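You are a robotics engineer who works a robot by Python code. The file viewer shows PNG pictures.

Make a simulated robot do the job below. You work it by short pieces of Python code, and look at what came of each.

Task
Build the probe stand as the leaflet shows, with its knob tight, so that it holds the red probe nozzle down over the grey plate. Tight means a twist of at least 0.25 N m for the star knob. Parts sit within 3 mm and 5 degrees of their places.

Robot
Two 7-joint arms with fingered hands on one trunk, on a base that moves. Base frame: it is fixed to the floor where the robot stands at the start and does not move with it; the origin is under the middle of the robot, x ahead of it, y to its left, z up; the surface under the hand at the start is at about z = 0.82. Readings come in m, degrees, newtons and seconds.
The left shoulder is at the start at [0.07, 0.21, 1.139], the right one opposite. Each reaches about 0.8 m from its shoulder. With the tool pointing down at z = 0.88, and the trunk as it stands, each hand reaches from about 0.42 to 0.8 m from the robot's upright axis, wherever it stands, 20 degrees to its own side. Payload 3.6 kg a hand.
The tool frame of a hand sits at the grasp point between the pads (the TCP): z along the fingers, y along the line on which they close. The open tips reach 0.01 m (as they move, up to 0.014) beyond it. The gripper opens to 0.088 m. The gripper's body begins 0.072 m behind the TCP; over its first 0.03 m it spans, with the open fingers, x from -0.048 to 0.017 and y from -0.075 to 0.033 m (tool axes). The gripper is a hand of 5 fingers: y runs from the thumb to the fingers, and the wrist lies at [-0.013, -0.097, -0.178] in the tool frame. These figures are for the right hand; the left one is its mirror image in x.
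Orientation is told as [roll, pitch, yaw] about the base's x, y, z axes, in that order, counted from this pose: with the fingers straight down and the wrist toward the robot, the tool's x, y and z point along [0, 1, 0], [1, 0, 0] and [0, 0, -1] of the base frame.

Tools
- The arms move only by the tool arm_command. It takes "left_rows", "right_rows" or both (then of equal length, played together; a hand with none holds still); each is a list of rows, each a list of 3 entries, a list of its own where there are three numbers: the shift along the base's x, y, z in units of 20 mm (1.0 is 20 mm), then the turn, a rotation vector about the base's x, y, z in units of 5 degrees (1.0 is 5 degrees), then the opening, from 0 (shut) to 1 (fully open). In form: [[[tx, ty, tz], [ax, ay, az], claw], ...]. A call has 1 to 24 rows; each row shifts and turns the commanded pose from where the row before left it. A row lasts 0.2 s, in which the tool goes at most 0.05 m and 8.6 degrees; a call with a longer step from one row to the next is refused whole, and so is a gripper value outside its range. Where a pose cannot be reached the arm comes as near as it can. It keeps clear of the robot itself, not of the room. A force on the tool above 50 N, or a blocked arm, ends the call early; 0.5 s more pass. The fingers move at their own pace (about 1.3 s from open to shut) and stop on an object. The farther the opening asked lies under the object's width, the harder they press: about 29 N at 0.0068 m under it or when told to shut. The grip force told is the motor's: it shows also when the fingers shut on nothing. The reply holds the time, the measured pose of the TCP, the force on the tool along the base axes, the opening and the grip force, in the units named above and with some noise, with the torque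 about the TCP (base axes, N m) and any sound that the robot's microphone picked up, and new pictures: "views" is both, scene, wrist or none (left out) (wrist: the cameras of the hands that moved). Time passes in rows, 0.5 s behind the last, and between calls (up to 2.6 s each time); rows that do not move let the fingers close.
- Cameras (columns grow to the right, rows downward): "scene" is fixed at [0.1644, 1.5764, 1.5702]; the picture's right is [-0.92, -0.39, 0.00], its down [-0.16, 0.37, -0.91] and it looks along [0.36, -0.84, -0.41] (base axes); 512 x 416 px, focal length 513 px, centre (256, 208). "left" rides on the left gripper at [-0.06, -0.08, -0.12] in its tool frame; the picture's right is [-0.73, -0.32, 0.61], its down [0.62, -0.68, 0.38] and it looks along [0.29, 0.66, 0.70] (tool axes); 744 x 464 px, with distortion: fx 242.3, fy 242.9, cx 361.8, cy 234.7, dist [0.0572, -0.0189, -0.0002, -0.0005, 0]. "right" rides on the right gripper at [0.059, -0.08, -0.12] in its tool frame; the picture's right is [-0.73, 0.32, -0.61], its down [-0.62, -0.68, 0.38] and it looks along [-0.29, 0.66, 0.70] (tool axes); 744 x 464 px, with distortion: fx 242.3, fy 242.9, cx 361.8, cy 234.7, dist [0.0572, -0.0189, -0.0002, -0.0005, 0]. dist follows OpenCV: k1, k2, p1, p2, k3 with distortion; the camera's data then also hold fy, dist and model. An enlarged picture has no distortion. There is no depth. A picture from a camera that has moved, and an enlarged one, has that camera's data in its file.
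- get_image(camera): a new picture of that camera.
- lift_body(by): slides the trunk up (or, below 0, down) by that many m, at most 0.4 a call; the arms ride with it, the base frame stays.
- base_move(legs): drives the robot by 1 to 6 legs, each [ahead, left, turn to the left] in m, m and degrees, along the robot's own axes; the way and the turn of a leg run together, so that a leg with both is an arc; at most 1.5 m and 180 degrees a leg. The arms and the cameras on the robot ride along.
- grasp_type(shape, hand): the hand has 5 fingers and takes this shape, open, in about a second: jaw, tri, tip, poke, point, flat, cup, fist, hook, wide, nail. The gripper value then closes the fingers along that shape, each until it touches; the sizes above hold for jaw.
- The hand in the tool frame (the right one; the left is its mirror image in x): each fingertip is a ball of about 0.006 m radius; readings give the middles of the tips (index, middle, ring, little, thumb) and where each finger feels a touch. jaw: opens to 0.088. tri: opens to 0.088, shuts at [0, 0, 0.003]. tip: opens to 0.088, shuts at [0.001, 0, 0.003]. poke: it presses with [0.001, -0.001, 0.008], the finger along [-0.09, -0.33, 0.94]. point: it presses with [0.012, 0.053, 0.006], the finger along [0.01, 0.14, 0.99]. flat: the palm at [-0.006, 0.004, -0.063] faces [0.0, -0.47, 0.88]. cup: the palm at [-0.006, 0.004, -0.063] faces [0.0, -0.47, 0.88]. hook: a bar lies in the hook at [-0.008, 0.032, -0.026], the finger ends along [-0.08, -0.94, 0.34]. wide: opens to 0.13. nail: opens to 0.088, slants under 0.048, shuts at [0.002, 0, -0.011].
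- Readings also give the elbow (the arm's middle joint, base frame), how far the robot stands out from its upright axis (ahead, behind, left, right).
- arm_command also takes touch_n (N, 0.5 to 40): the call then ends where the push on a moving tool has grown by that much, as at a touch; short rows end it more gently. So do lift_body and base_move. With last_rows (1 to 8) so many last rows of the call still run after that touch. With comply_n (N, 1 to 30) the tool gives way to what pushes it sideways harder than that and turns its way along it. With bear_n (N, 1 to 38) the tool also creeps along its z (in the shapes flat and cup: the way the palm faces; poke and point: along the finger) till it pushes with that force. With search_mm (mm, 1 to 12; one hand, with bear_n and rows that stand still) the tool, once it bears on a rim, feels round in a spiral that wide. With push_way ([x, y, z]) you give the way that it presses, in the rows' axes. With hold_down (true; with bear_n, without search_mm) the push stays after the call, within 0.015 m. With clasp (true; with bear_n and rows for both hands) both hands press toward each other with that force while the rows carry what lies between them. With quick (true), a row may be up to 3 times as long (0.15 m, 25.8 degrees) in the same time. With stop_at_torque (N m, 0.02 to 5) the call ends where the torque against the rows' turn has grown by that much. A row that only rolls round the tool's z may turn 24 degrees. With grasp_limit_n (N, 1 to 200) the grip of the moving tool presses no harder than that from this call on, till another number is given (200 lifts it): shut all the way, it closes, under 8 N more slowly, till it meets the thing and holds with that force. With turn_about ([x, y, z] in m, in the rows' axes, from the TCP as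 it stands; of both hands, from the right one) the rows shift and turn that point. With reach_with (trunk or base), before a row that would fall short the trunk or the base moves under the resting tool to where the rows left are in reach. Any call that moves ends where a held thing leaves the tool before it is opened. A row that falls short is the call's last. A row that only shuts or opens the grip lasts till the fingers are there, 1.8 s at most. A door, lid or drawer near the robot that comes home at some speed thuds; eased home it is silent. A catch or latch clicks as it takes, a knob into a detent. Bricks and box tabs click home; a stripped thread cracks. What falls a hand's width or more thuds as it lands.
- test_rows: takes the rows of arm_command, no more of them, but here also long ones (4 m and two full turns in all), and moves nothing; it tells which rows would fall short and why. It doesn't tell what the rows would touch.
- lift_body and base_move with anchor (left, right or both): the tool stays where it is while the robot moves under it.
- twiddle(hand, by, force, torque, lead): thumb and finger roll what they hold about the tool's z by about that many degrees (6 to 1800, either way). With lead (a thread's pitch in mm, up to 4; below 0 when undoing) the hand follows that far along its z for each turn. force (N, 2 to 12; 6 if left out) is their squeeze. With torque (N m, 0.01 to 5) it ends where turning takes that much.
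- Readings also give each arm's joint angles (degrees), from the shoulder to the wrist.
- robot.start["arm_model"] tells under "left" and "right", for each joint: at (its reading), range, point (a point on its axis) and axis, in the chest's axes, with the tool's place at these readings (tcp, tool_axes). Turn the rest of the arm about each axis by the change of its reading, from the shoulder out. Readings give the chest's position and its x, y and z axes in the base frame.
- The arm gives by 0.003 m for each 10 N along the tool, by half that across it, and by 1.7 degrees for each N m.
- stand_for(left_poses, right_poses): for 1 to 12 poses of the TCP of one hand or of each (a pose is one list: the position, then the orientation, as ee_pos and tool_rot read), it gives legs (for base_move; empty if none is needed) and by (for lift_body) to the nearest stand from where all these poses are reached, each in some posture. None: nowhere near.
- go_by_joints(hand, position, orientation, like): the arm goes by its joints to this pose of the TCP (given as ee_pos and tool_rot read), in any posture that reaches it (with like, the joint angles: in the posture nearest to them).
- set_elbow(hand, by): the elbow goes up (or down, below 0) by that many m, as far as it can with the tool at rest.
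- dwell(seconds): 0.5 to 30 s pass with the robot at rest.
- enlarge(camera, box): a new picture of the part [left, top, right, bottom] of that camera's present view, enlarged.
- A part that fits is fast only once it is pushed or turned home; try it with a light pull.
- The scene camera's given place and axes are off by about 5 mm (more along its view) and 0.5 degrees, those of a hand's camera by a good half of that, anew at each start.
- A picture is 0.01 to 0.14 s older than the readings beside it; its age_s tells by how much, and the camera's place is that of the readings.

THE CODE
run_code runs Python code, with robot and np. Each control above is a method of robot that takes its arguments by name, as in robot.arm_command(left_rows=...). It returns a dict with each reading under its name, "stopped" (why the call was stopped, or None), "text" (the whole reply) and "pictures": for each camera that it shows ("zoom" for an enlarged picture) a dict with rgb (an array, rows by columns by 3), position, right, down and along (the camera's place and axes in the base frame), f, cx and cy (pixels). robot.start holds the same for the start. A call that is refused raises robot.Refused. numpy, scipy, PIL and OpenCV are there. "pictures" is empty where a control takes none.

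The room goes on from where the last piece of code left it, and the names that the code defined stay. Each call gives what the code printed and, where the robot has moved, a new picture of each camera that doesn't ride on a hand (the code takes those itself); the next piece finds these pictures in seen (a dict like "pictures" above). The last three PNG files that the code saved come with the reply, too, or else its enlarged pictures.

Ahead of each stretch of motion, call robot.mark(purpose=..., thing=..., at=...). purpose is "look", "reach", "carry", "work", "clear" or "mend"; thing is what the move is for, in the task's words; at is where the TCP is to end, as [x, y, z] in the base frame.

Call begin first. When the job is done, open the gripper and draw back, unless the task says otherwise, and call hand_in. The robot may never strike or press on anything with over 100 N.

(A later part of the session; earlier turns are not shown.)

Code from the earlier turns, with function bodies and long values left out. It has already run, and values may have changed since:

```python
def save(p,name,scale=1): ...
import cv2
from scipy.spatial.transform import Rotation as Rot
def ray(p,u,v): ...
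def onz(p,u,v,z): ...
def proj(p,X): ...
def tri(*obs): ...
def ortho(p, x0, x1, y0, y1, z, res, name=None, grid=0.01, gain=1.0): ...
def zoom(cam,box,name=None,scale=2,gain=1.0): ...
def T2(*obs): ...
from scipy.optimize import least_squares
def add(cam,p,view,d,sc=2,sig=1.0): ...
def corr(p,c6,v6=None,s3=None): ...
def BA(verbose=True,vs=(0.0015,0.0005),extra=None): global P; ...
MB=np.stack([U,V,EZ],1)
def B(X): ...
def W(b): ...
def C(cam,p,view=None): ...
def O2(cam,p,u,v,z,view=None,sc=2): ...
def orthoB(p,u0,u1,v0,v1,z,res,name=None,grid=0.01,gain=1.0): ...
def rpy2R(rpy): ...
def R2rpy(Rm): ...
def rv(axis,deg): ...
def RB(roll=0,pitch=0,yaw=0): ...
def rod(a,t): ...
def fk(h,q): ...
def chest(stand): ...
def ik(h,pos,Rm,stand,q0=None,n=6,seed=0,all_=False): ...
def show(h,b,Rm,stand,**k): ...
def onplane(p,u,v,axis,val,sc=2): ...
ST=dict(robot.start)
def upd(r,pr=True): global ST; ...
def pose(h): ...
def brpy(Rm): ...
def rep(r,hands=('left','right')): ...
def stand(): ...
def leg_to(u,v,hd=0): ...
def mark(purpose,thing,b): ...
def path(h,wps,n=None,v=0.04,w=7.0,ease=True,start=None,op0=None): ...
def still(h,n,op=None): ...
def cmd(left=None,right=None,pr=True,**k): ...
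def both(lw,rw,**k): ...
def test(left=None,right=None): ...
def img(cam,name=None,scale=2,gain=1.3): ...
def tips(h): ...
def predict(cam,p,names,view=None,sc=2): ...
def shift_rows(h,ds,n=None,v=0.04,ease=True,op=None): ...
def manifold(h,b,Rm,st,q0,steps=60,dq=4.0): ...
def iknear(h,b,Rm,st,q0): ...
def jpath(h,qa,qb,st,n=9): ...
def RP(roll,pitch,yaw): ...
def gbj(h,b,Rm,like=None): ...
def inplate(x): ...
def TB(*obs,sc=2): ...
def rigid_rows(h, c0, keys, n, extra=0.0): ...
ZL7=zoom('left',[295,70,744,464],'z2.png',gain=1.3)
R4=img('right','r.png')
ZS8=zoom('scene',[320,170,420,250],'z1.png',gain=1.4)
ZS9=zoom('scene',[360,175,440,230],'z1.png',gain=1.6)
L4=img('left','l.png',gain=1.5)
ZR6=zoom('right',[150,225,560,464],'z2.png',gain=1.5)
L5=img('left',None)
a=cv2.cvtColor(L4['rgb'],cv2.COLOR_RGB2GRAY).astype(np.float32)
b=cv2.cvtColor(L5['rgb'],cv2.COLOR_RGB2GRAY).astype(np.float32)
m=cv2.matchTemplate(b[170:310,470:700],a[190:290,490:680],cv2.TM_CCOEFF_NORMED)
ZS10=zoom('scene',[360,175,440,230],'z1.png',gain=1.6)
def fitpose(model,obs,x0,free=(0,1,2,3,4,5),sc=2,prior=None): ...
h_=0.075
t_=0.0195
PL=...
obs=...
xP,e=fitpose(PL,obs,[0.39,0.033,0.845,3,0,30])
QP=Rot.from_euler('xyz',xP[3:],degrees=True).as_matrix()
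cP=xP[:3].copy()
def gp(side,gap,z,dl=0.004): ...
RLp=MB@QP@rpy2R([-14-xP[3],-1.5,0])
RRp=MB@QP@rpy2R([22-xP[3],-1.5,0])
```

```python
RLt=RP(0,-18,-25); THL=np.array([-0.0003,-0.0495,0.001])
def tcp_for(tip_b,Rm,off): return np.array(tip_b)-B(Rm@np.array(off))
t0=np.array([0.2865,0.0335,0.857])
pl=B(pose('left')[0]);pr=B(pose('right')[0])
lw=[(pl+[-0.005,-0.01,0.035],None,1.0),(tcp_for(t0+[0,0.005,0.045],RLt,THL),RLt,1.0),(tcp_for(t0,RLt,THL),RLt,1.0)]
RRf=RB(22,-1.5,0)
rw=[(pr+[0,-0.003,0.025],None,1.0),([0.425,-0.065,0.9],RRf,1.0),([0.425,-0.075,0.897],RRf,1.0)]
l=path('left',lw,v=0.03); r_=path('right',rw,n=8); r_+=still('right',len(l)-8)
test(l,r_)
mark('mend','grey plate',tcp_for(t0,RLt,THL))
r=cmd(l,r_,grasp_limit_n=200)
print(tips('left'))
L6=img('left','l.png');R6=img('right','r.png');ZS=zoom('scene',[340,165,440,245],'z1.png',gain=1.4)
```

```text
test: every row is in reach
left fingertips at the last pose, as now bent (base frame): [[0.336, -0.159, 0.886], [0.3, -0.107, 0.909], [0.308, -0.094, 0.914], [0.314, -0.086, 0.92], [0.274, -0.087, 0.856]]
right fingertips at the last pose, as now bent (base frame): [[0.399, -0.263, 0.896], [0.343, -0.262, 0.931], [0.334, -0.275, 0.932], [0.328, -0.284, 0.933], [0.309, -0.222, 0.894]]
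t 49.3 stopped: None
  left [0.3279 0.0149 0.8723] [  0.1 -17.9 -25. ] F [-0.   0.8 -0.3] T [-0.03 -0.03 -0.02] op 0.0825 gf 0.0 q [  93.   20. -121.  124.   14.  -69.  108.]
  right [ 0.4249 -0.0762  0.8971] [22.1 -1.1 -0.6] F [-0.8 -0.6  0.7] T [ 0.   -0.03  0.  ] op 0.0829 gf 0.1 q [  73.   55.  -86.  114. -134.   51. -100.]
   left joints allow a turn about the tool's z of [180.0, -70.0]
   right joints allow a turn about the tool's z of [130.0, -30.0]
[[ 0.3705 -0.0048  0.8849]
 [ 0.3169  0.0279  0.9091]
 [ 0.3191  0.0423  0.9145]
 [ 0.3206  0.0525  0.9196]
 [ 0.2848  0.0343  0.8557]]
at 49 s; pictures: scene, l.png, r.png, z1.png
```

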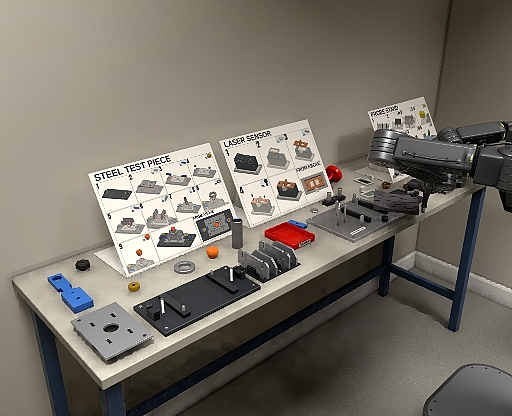

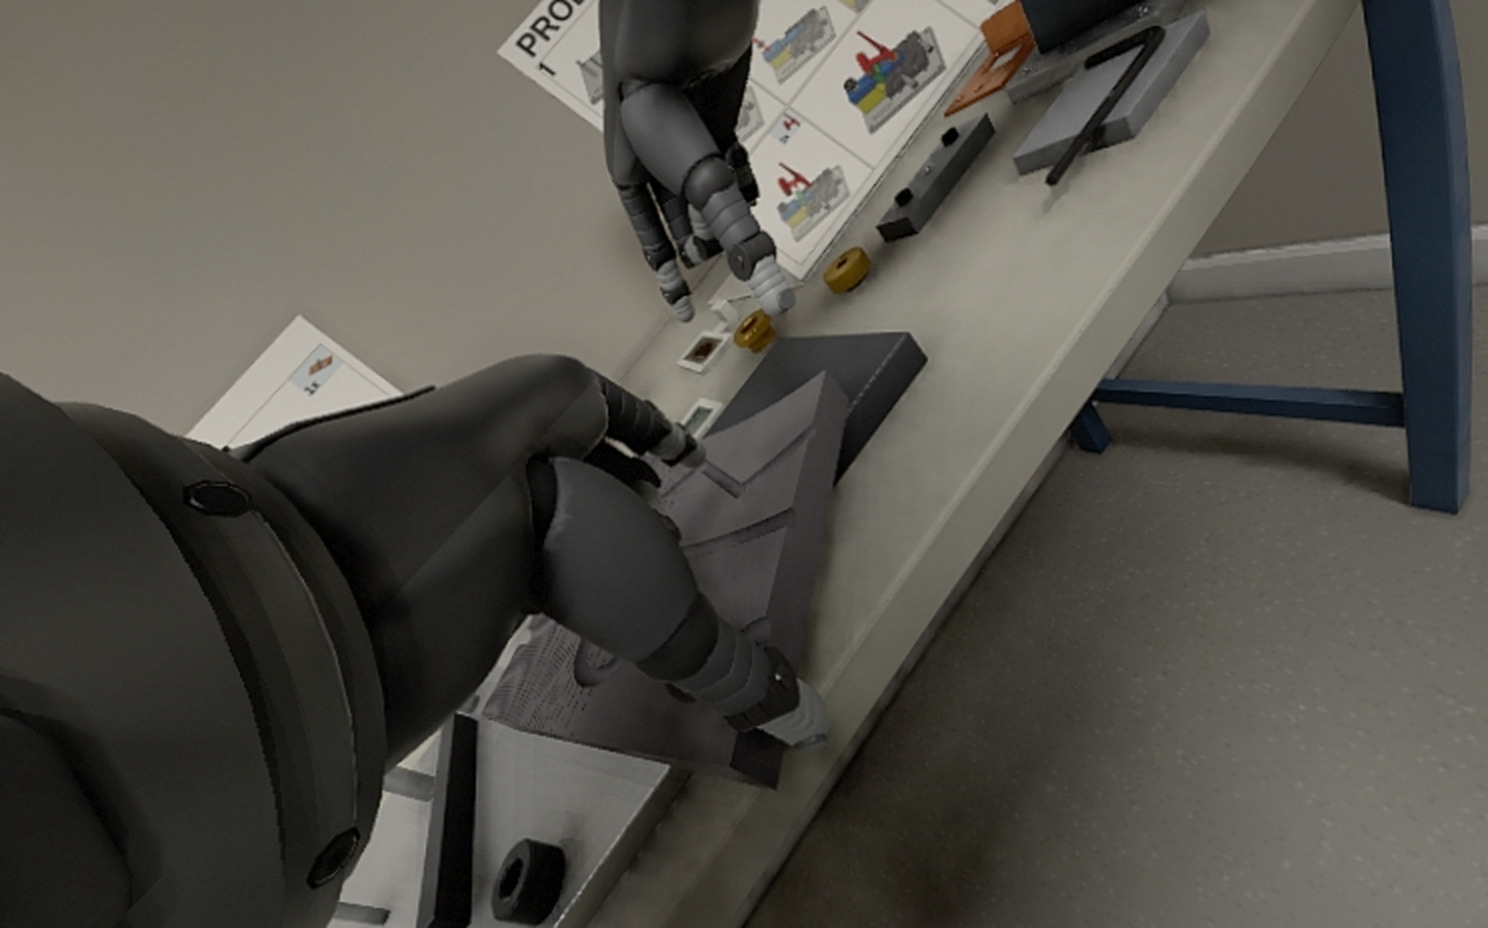

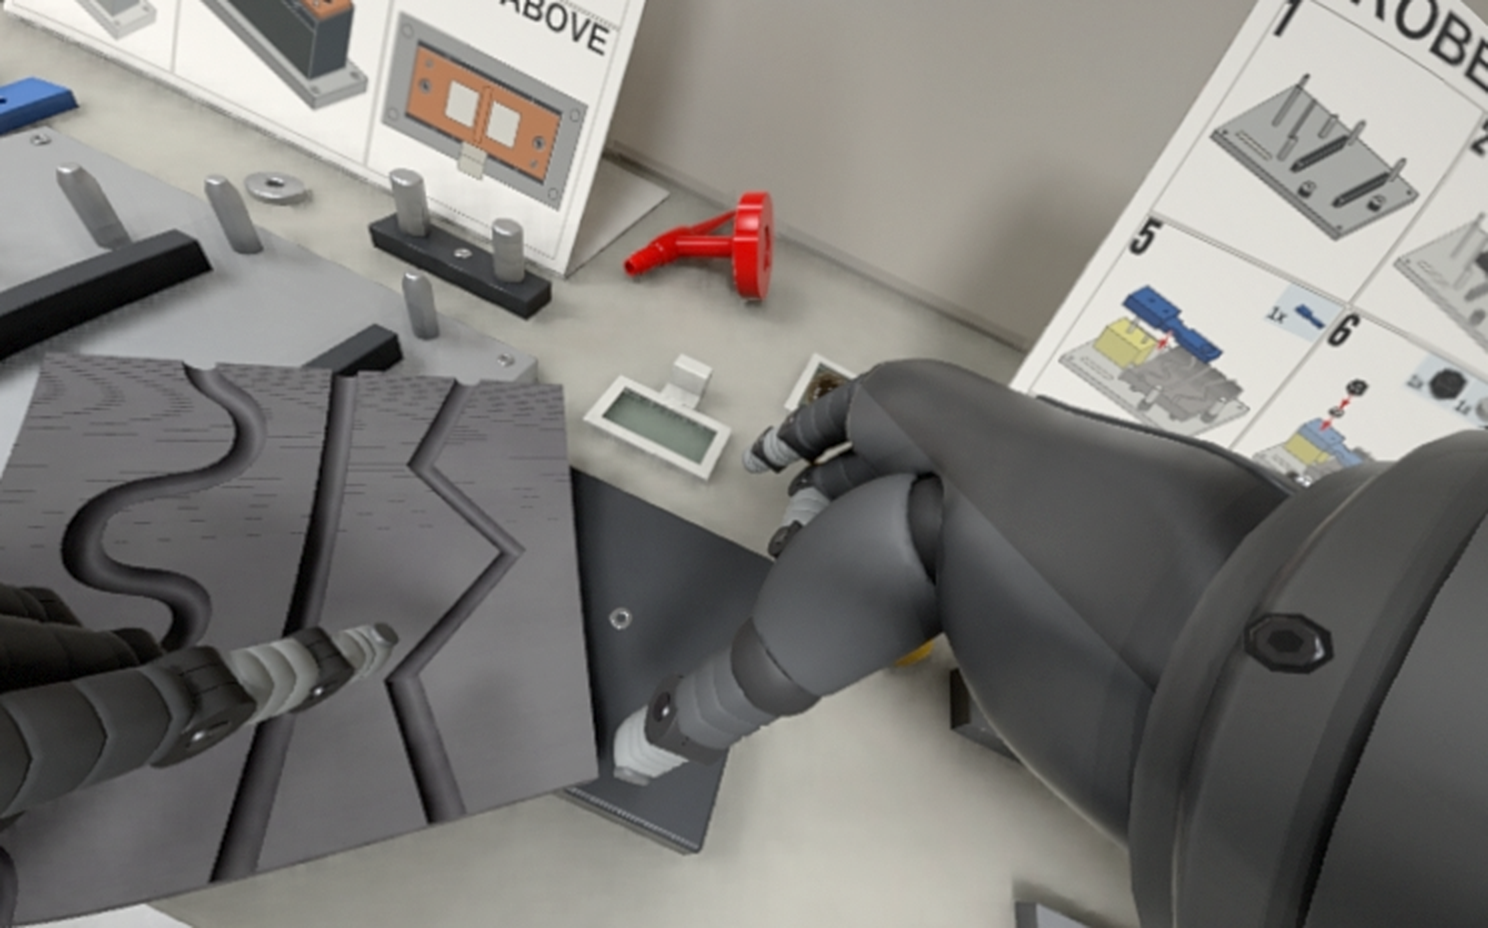

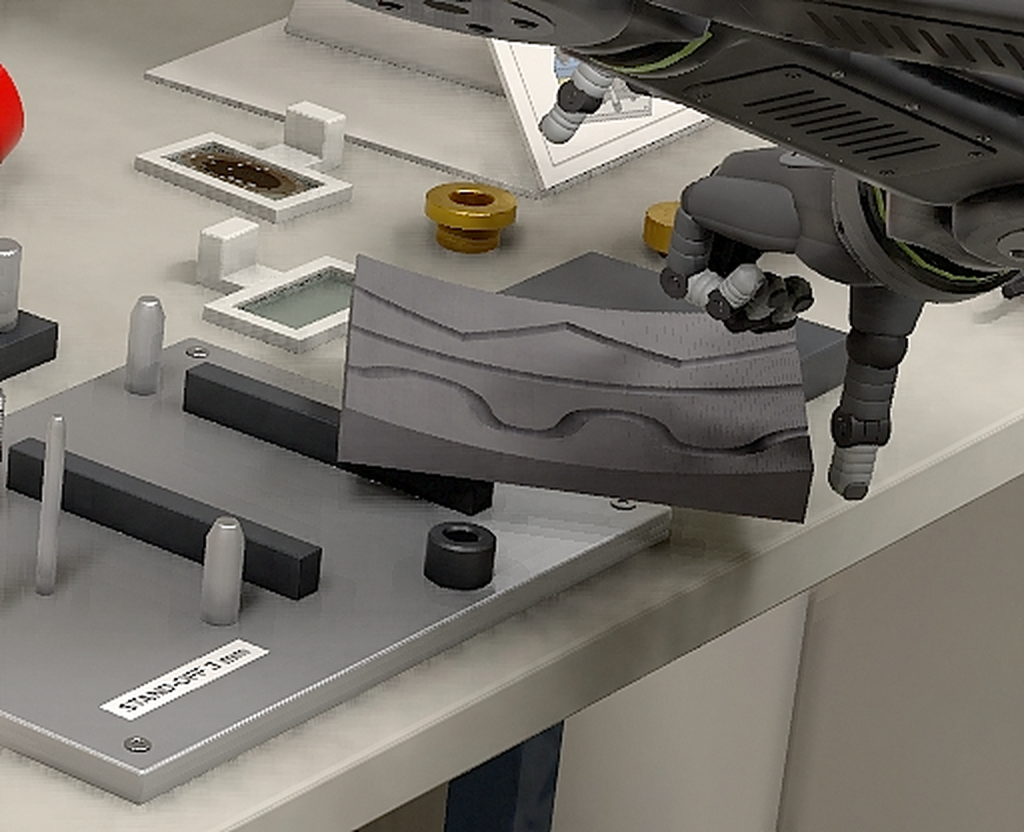

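```python
mark('carry','grey plate',tcp_for([0.322,0.077,0.858],RLt,THL))
r=cmd(left=shift_rows('left',[[0.009,0.0045,0.0005],[0.038,0.043,0.002]],v=0.006),touch_n=6)
print(tips('left')[[4]])
L6=img('left','l.png');R6=img('right','r.png');ZS=zoom('scene',[340,165,440,245],'z1.png',gain=1.4)
```

```text
t 52.4 stopped: None
  left [0.3679 0.0563 0.8753] [  0.  -17.9 -25. ] F [ 0.2 -0.7 -0.6] T [-0.01  0.01  0.01] op 0.082 gf 0.1 q [  96.   28. -123.  122.   14.  -58.  104.]
   left joints allow a turn about the tool's z of [250.0, -80.0]
[[0.3239 0.0768 0.8589]]
at 55 s; pictures: scene, l.png, r.png, z1.png
```

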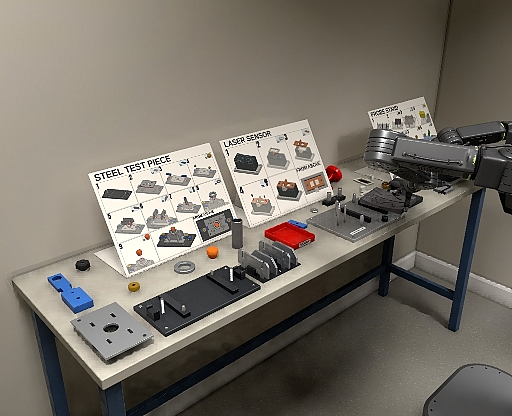

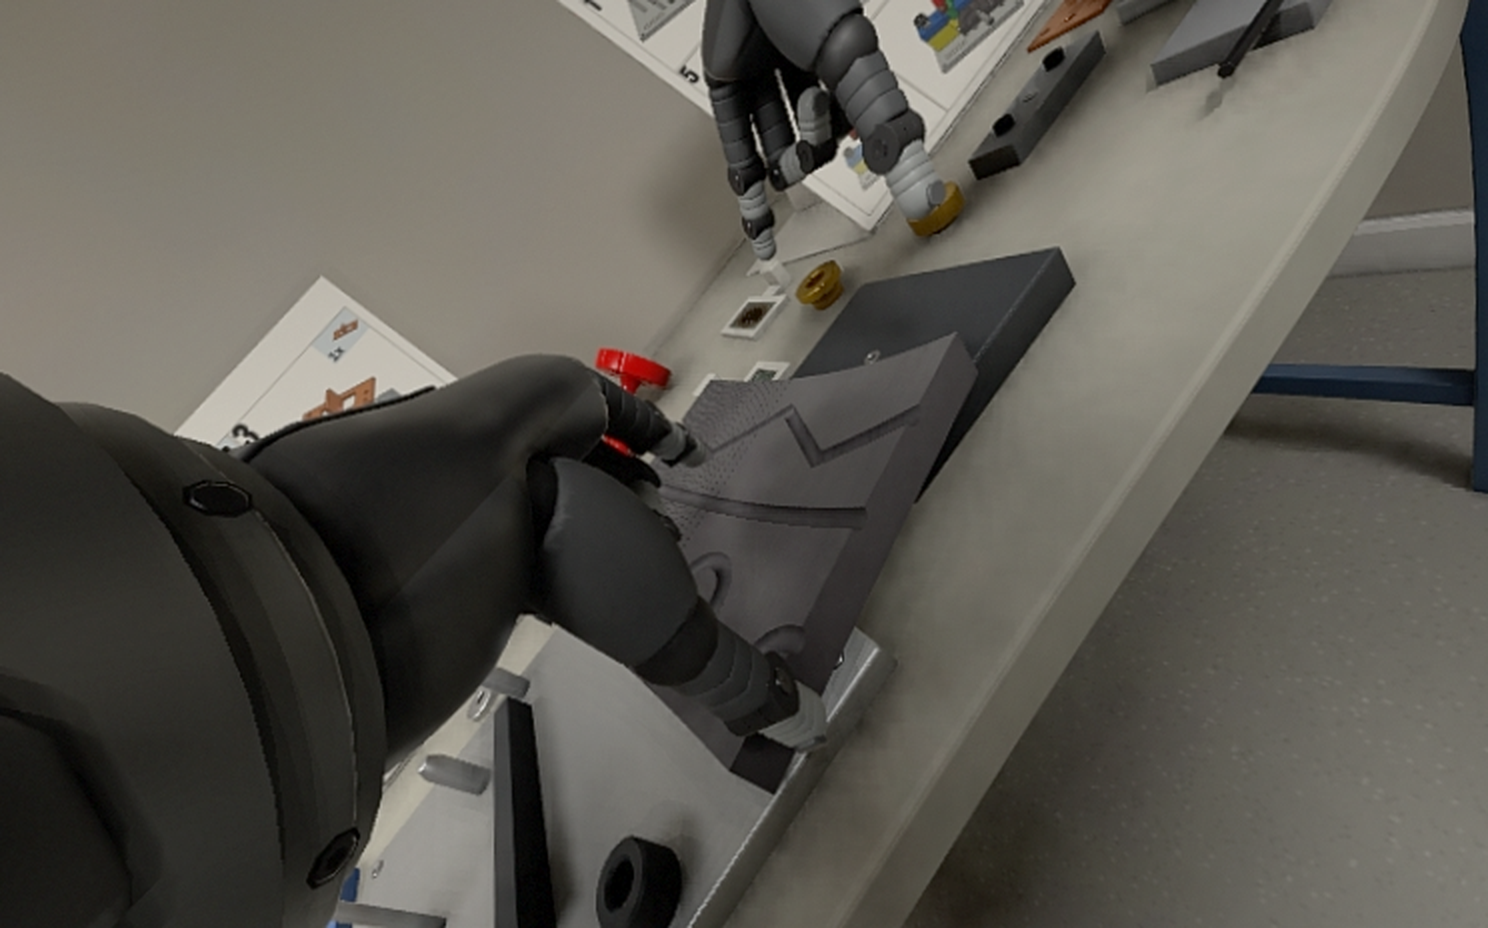

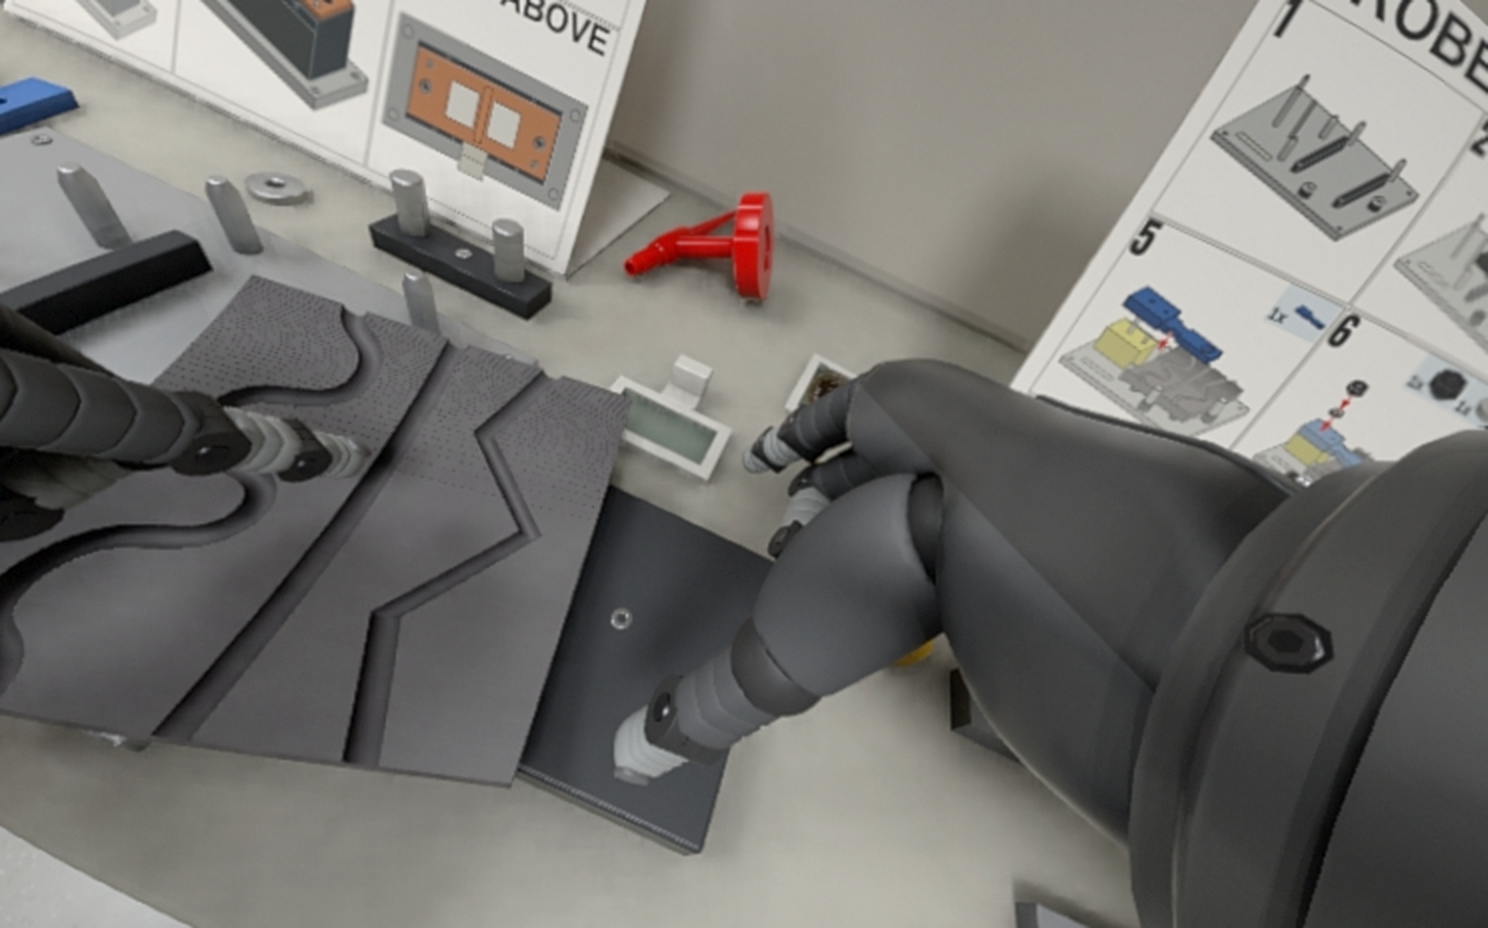

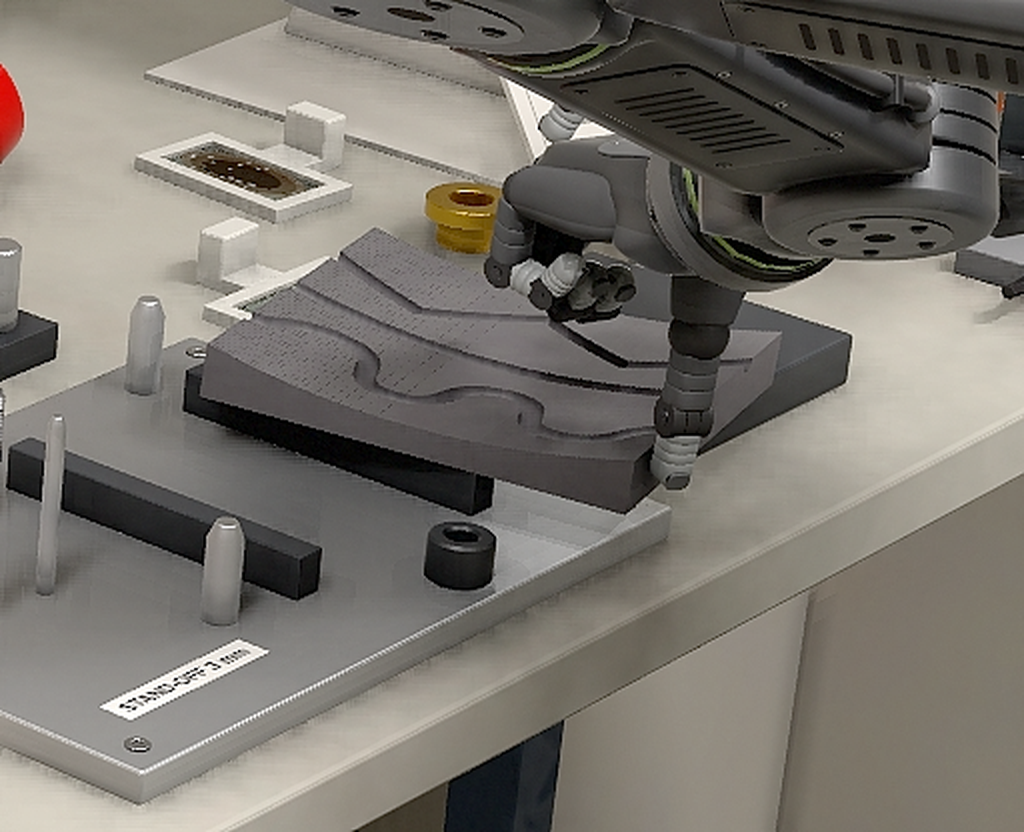

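```python
obs=[('scene',ZS,'BL',208,348),('scene',ZS,'FL',632,461),('scene',ZS,'FR',781,333),('scene',ZS,'BR',375,228),('scene',ZS,'FLb',626,513),('scene',ZS,'BLb',201,398),('right',R6,'BL',251,275),('right',R6,'BR',629,398),('right',R6,'FR',511,785),('left',L6,'FR',956,332),('left',L6,'FLb',774,794)]
xP,e=fitpose(PL,obs,[0.41,0.05,0.845,3,0,15]); print(xP,e)
QP=Rot.from_euler('xyz',xP[3:],degrees=True).as_matrix(); cP=xP[:3].copy()
for n in PL: print(n,cP+QP@PL[n])
print((tips('left')[4]-cP)@QP)
```

```text
[ 0.4174  0.0433  0.8477  2.5149 -2.0621 13.7143] [0.9 1.6 0.8 0.3 0.9 0.2 0.7 1.3 1.  1.7 1. ]
BL [0.4719 0.1329 0.8732]
FL [0.3263 0.0973 0.8678]
FR [ 0.362  -0.0482  0.8612]
BR [ 0.5076 -0.0127  0.8666]
BLb [0.4724 0.1339 0.8537]
FLb [0.3267 0.0983 0.8483]
FRb [ 0.3625 -0.0472  0.8418]
BRb [ 0.5081 -0.0117  0.8472]
[-0.0825  0.0553  0.0117]
at 55 s; pictures: none, as the robot has not moved
```

```python
r=cmd(left=shift_rows('left',[[0.0128,0.026,0.0]],v=0.006),touch_n=6)
print(tips('left')[[4]])
R6=img('right','r.png');ZS=zoom('scene',[340,165,440,245],'z1.png',gain=1.4)
```

```text
t 58.9 stopped: None
  left [0.381  0.0811 0.8754] [  0.  -17.9 -25. ] F [ 0.4  0.2 -0.2] T [-0.02  0.01  0.02] op 0.0821 gf 0.0 q [  97.   32. -124.  121.   13.  -54.  102.]
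   left joints allow a turn about the tool's z of [340.0, -90.0]
[[0.3369 0.1016 0.859 ]]
at 60 s; pictures: scene, r.png, z1.png
```

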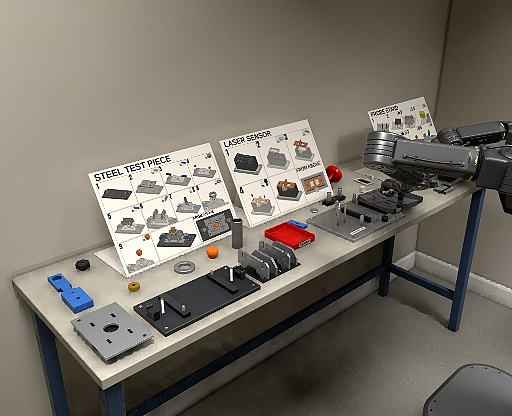

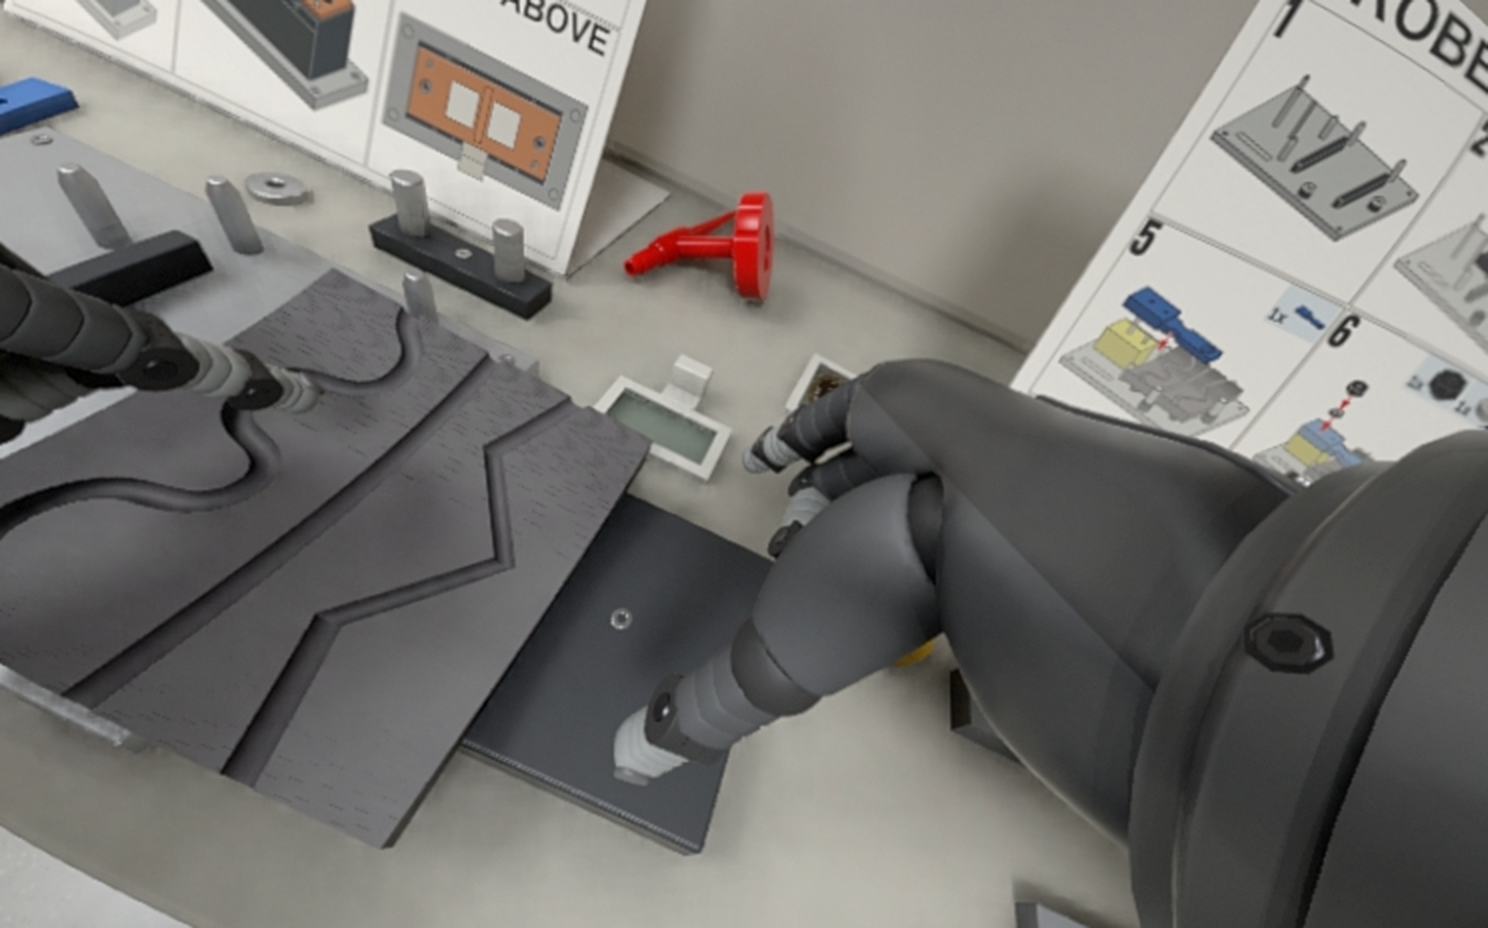

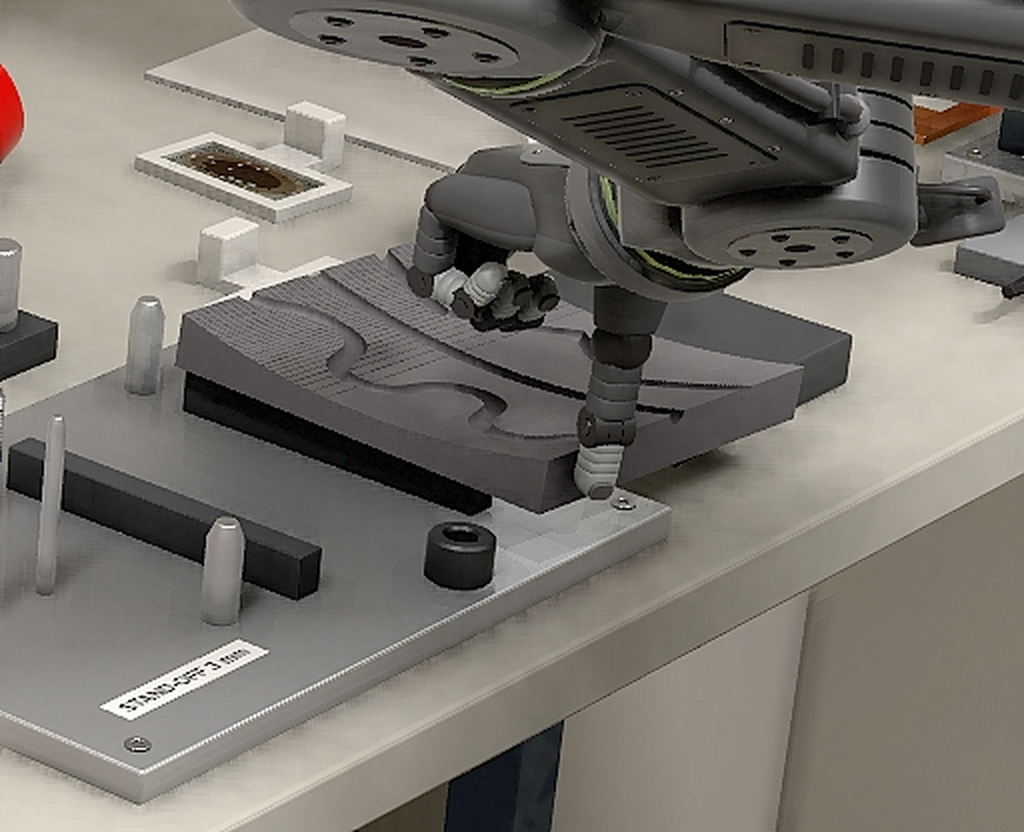

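```python
obs=[('scene',ZS,'BL',182,316),('scene',ZS,'FL',547,460),('scene',ZS,'FR',803,367),('scene',ZS,'FRb',794,417),('scene',ZS,'FLb',541,512),('scene',ZS,'BLb',176,365),('right',R6,'BL',332,268),('right',R6,'BR',652,443),('right',R6,'FR',383,848)]
xP,e=fitpose(PL,obs,[0.42,0.05,0.845,3,0,2]); print(xP,e)
QP=Rot.from_euler('xyz',xP[3:],degrees=True).as_matrix(); cP=xP[:3].copy()
for n in PL: print(n,cP+QP@PL[n])
print(ST['right_fingertips'])
```

```text
[ 0.4178  0.0464  0.8477  3.8039 -1.4931 -0.9741] [0.7 1.1 0.5 0.6 0.6 0.7 0.7 0.4 0.8]
BL [0.4934 0.1187 0.8741]
FL [0.3435 0.1213 0.8702]
FR [ 0.3412 -0.0284  0.8603]
BR [ 0.4911 -0.031   0.8642]
BLb [0.4939 0.12   0.8547]
FLb [0.344  0.1225 0.8508]
FRb [ 0.3417 -0.0271  0.8408]
BRb [ 0.4917 -0.0297  0.8447]
[[0.0002, 0.0485, 0.0014], [-0.0068, -0.0038, -0.04], [-0.0219, -0.0055, -0.0475], [-0.0303, -0.0065, -0.0516], [-0.0002, -0.0503, 0.0008]]
at 60 s; pictures: none, as the robot has not moved
```

```python
pl=B(pose('left')[0])
lw=[(pl+[-0.012,0.005,0.035],None,None),([0.41,0.2,0.975],RB(0,-6,-35),0.7),([0.49,0.25,0.975],RB(0,0,-45),0.4)]
RRf=RB(22,-2.0,0)
rw=[([0.418,-0.046,0.868],RRf,1.0),([0.418,-0.0395,0.8525],RRf,1.0)]
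l,r_=both(lw,rw,v=0.03)
mark('reach','grey plate',[0.418,-0.0395,0.8525])
r=cmd(l,r_); print(tips('right')[[0,4]])
pr=B(pose('right')[0])
mark('carry','grey plate',[0.423,0.045,0.858])
r=cmd(right=path('right',[([0.419,-0.006,0.8525],RRf,1.0),([0.421,0.018,0.8575],None,1.0),([0.423,0.047,0.858],None,1.0)],v=0.006),touch_n=5)
print(tips('right')[[0,4]])
L6=img('left','l.png');R6=img('right','r.png');ZS=zoom('scene',[320,165,420,245],'z1.png',gain=1.4)
```

```text
t 63.5 stopped: None
  left [0.4907 0.2496 0.9757] [ -0.2  -0.2 -45.2] F [ 0.   0.4 -0.5] T [ 0.03 -0.05  0.01] op 0.0334 gf 0.1 q [ 106.   45. -113.   84.  113.  -44.  -17.]
  right [ 0.4183 -0.0394  0.852 ] [22.4 -2.   0.3] F [0.2 0.5 0.3] T [ 0.06 -0.03  0.03] op 0.083 gf 0.0 q [  68.   49.  -88.  112. -144.   50.  -93.]
   left joints allow a turn about the tool's z of [50.0, -130.0]
   right joints allow a turn about the tool's z of [150.0, -40.0]
[[ 0.4668 -0.0384  0.8525]
 [ 0.368  -0.0396  0.8494]]
t 67.8 stopped: stopped in row 18 (right hand): the force on the tool changed by as much as was asked; the commanded pose now lies on the row's line, as far along as the tool got
  right [0.4226 0.0382 0.8586] [22.1 -2.2 -0.3] F [ 1.  -4.9 -0.2] T [-0.01  0.04  0.  ] op 0.0877 gf 0.1 q [  68.   35.  -87.  107. -148.   59.  -87.]
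   right_touch [[0.0033, 0.0492, 0.0037], None, None, None, [0.0035, -0.0501, 0.0034]]
   right joints allow a turn about the tool's z of [130.0, -50.0]
[[0.4726 0.0388 0.859 ]
 [0.3721 0.0363 0.8545]]
at 68 s; pictures: scene, l.png, r.png, z1.png
```

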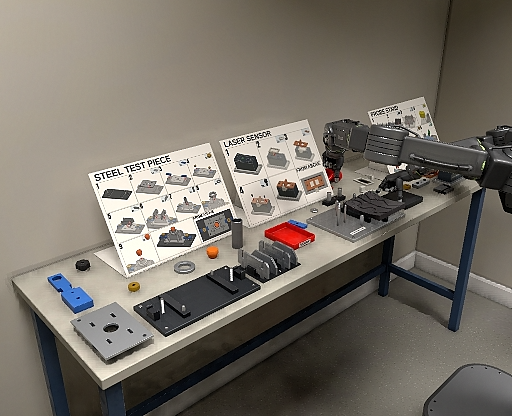

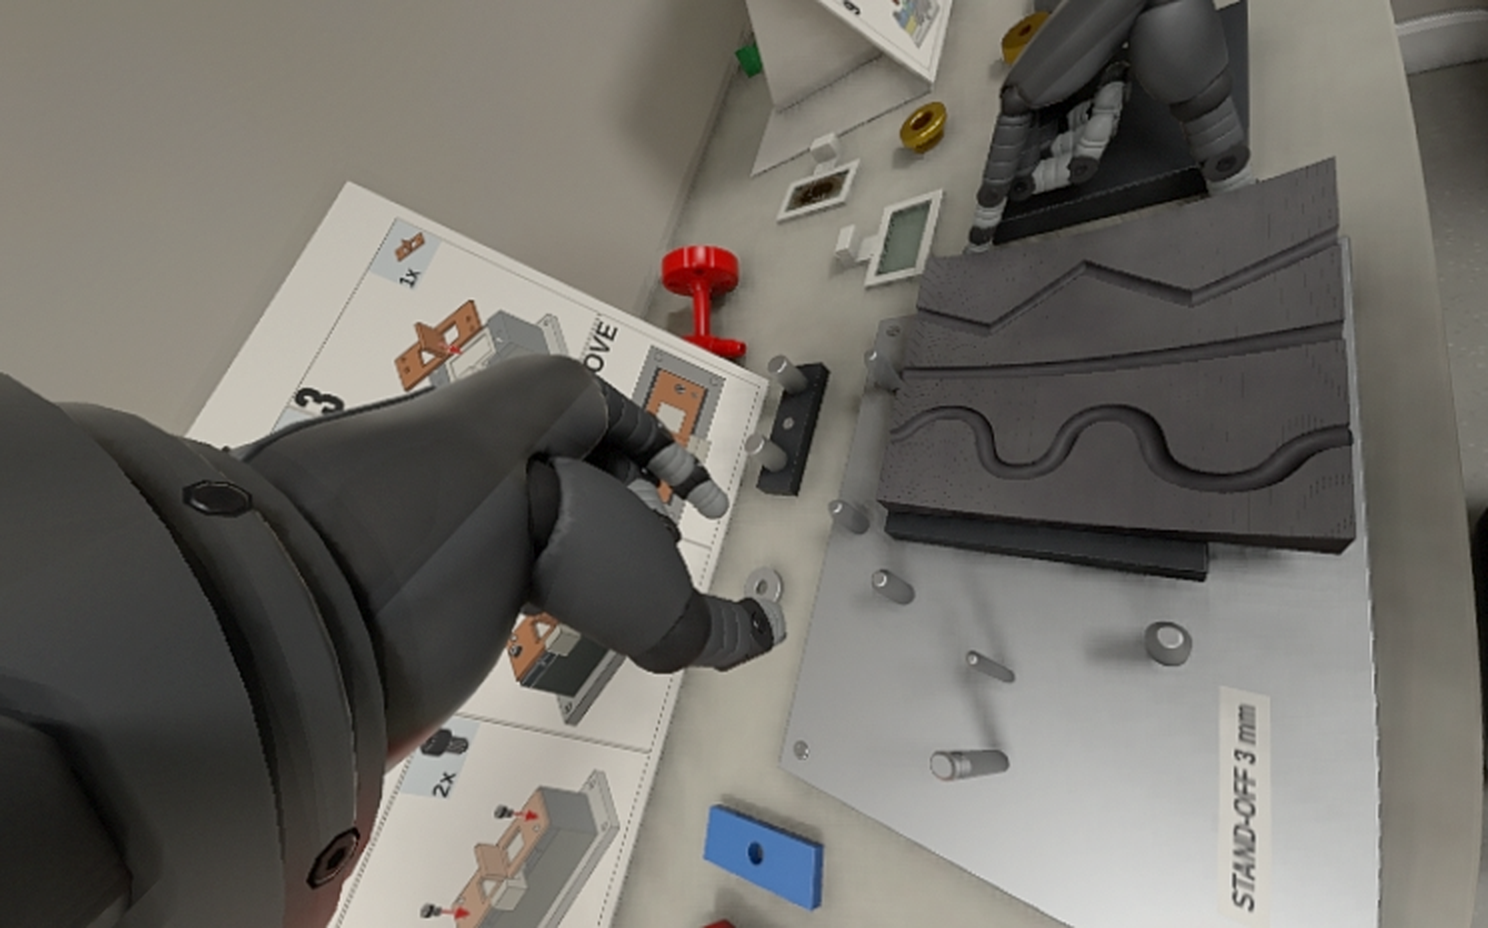

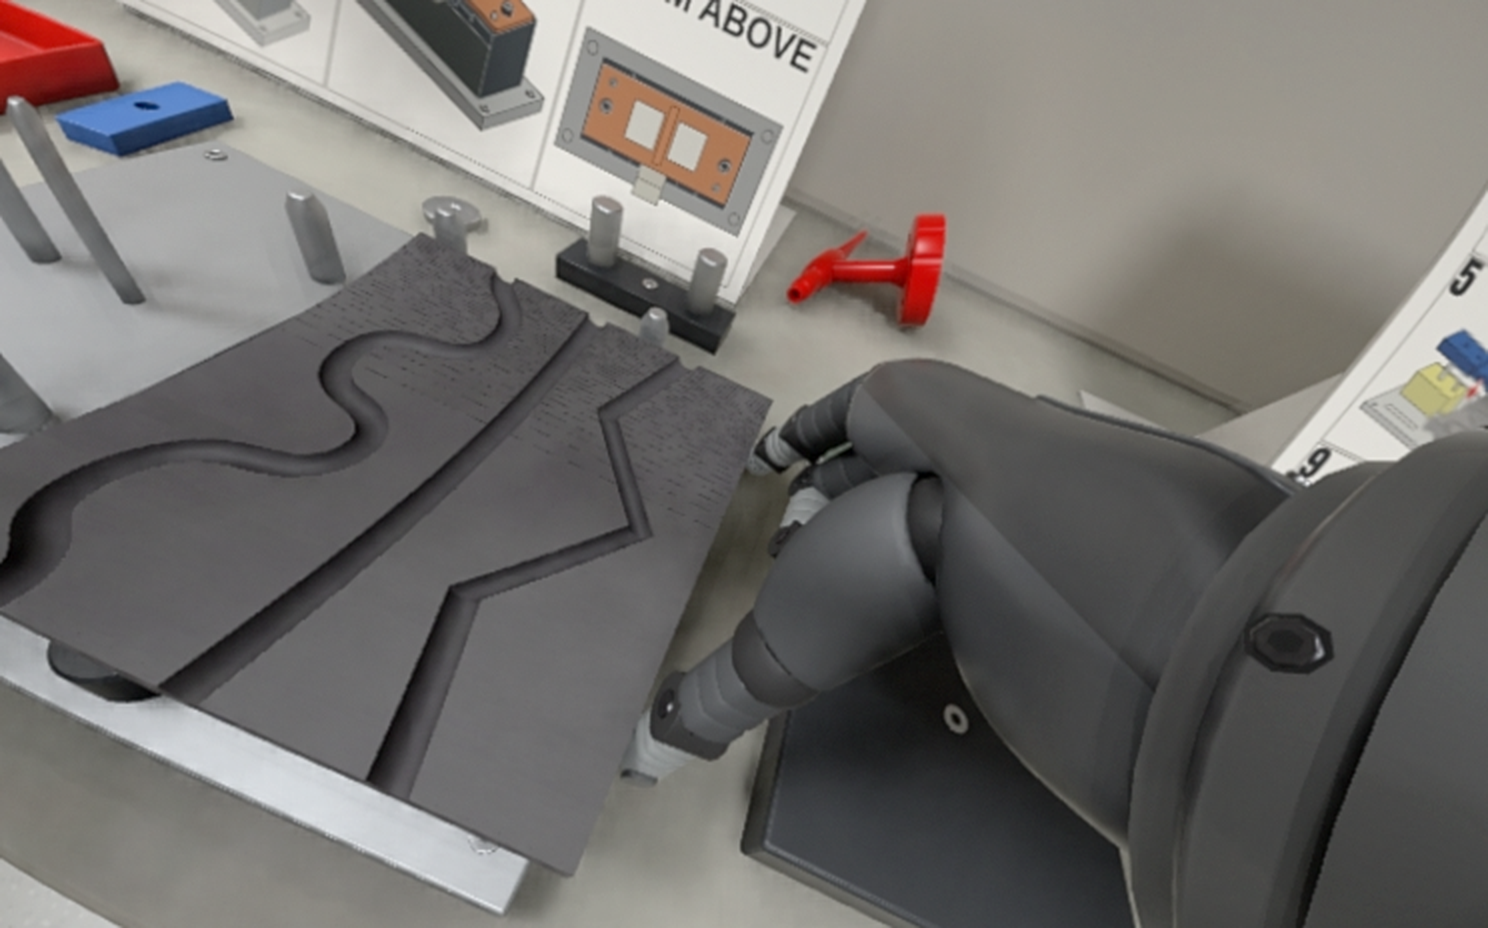

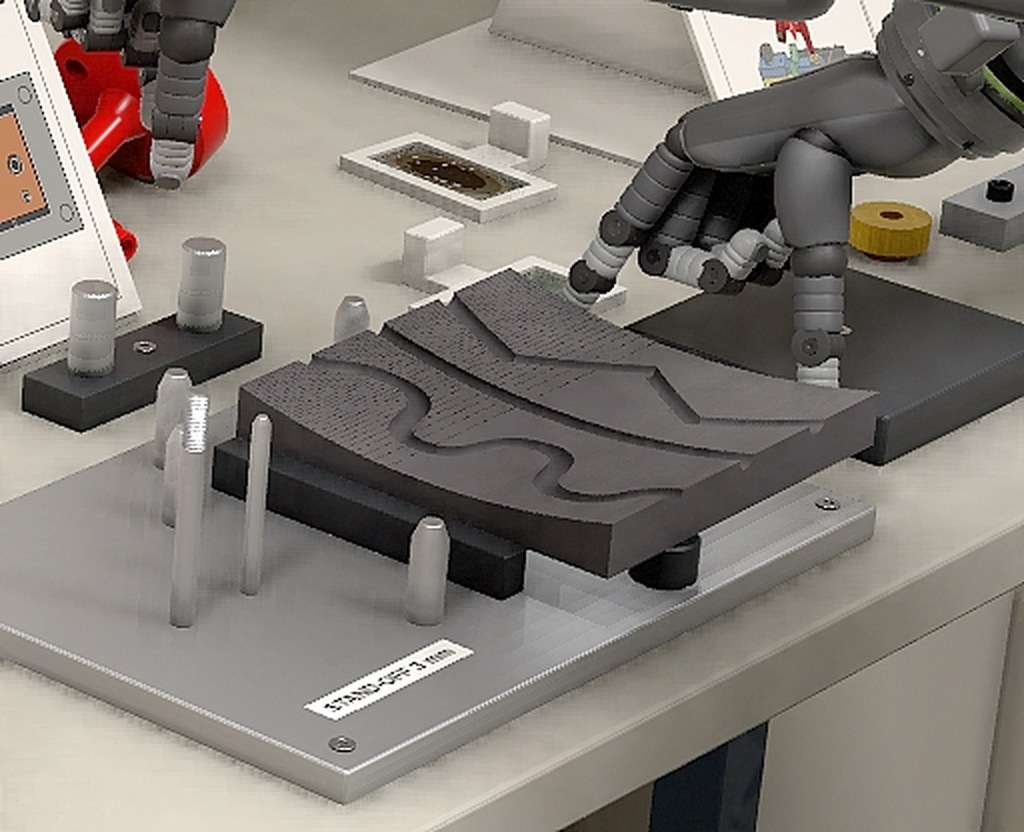

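```python
obs=[('scene',ZS,'BL',241,385),('scene',ZS,'FL',611,523),('scene',ZS,'FR',878,392),('scene',ZS,'BR',510,268),('scene',ZS,'FLb',607,577),('right',R6,'BL',421,233),('right',R6,'BR',770,402),('right',R6,'FR',569,878),('left',L6,'BL',876,498),('left',L6,'FL',1354,540),('left',L6,'FLb',1339,552),('left',L6,'FR',1336,156),('left',L6,'BR',927,258)]
xP,e=fitpose(PL,obs,[0.42,0.11,0.848,0,0,0]); print(xP,e)
QP=Rot.from_euler('xyz',xP[3:],degrees=True).as_matrix(); cP=xP[:3].copy()
for n in PL: print(n,cP+QP@PL[n])
Z=zoom('scene',[338,200,394,228],'z1.png',gain=1.8)
ZL8=zoom('left',[420,220,690,310],'z2.png',gain=1.8)
```

```text
[ 0.4222  0.1178  0.8491 -0.5052  0.2561 -0.1902] [0.4 0.5 0.7 0.5 0.4 0.5 0.5 1.5 0.4 0.7 0.9 0.3 0.3]
BL [0.4976 0.1927 0.8676]
FL [0.3476 0.1932 0.8683]
FR [0.3471 0.0432 0.8696]
BR [0.4971 0.0427 0.8689]
BLb [0.4975 0.1925 0.8481]
FLb [0.3475 0.193  0.8488]
FRb [0.347  0.043  0.8501]
BRb [0.497  0.0425 0.8494]
at 68 s; pictures: z1.png, z2.png
```

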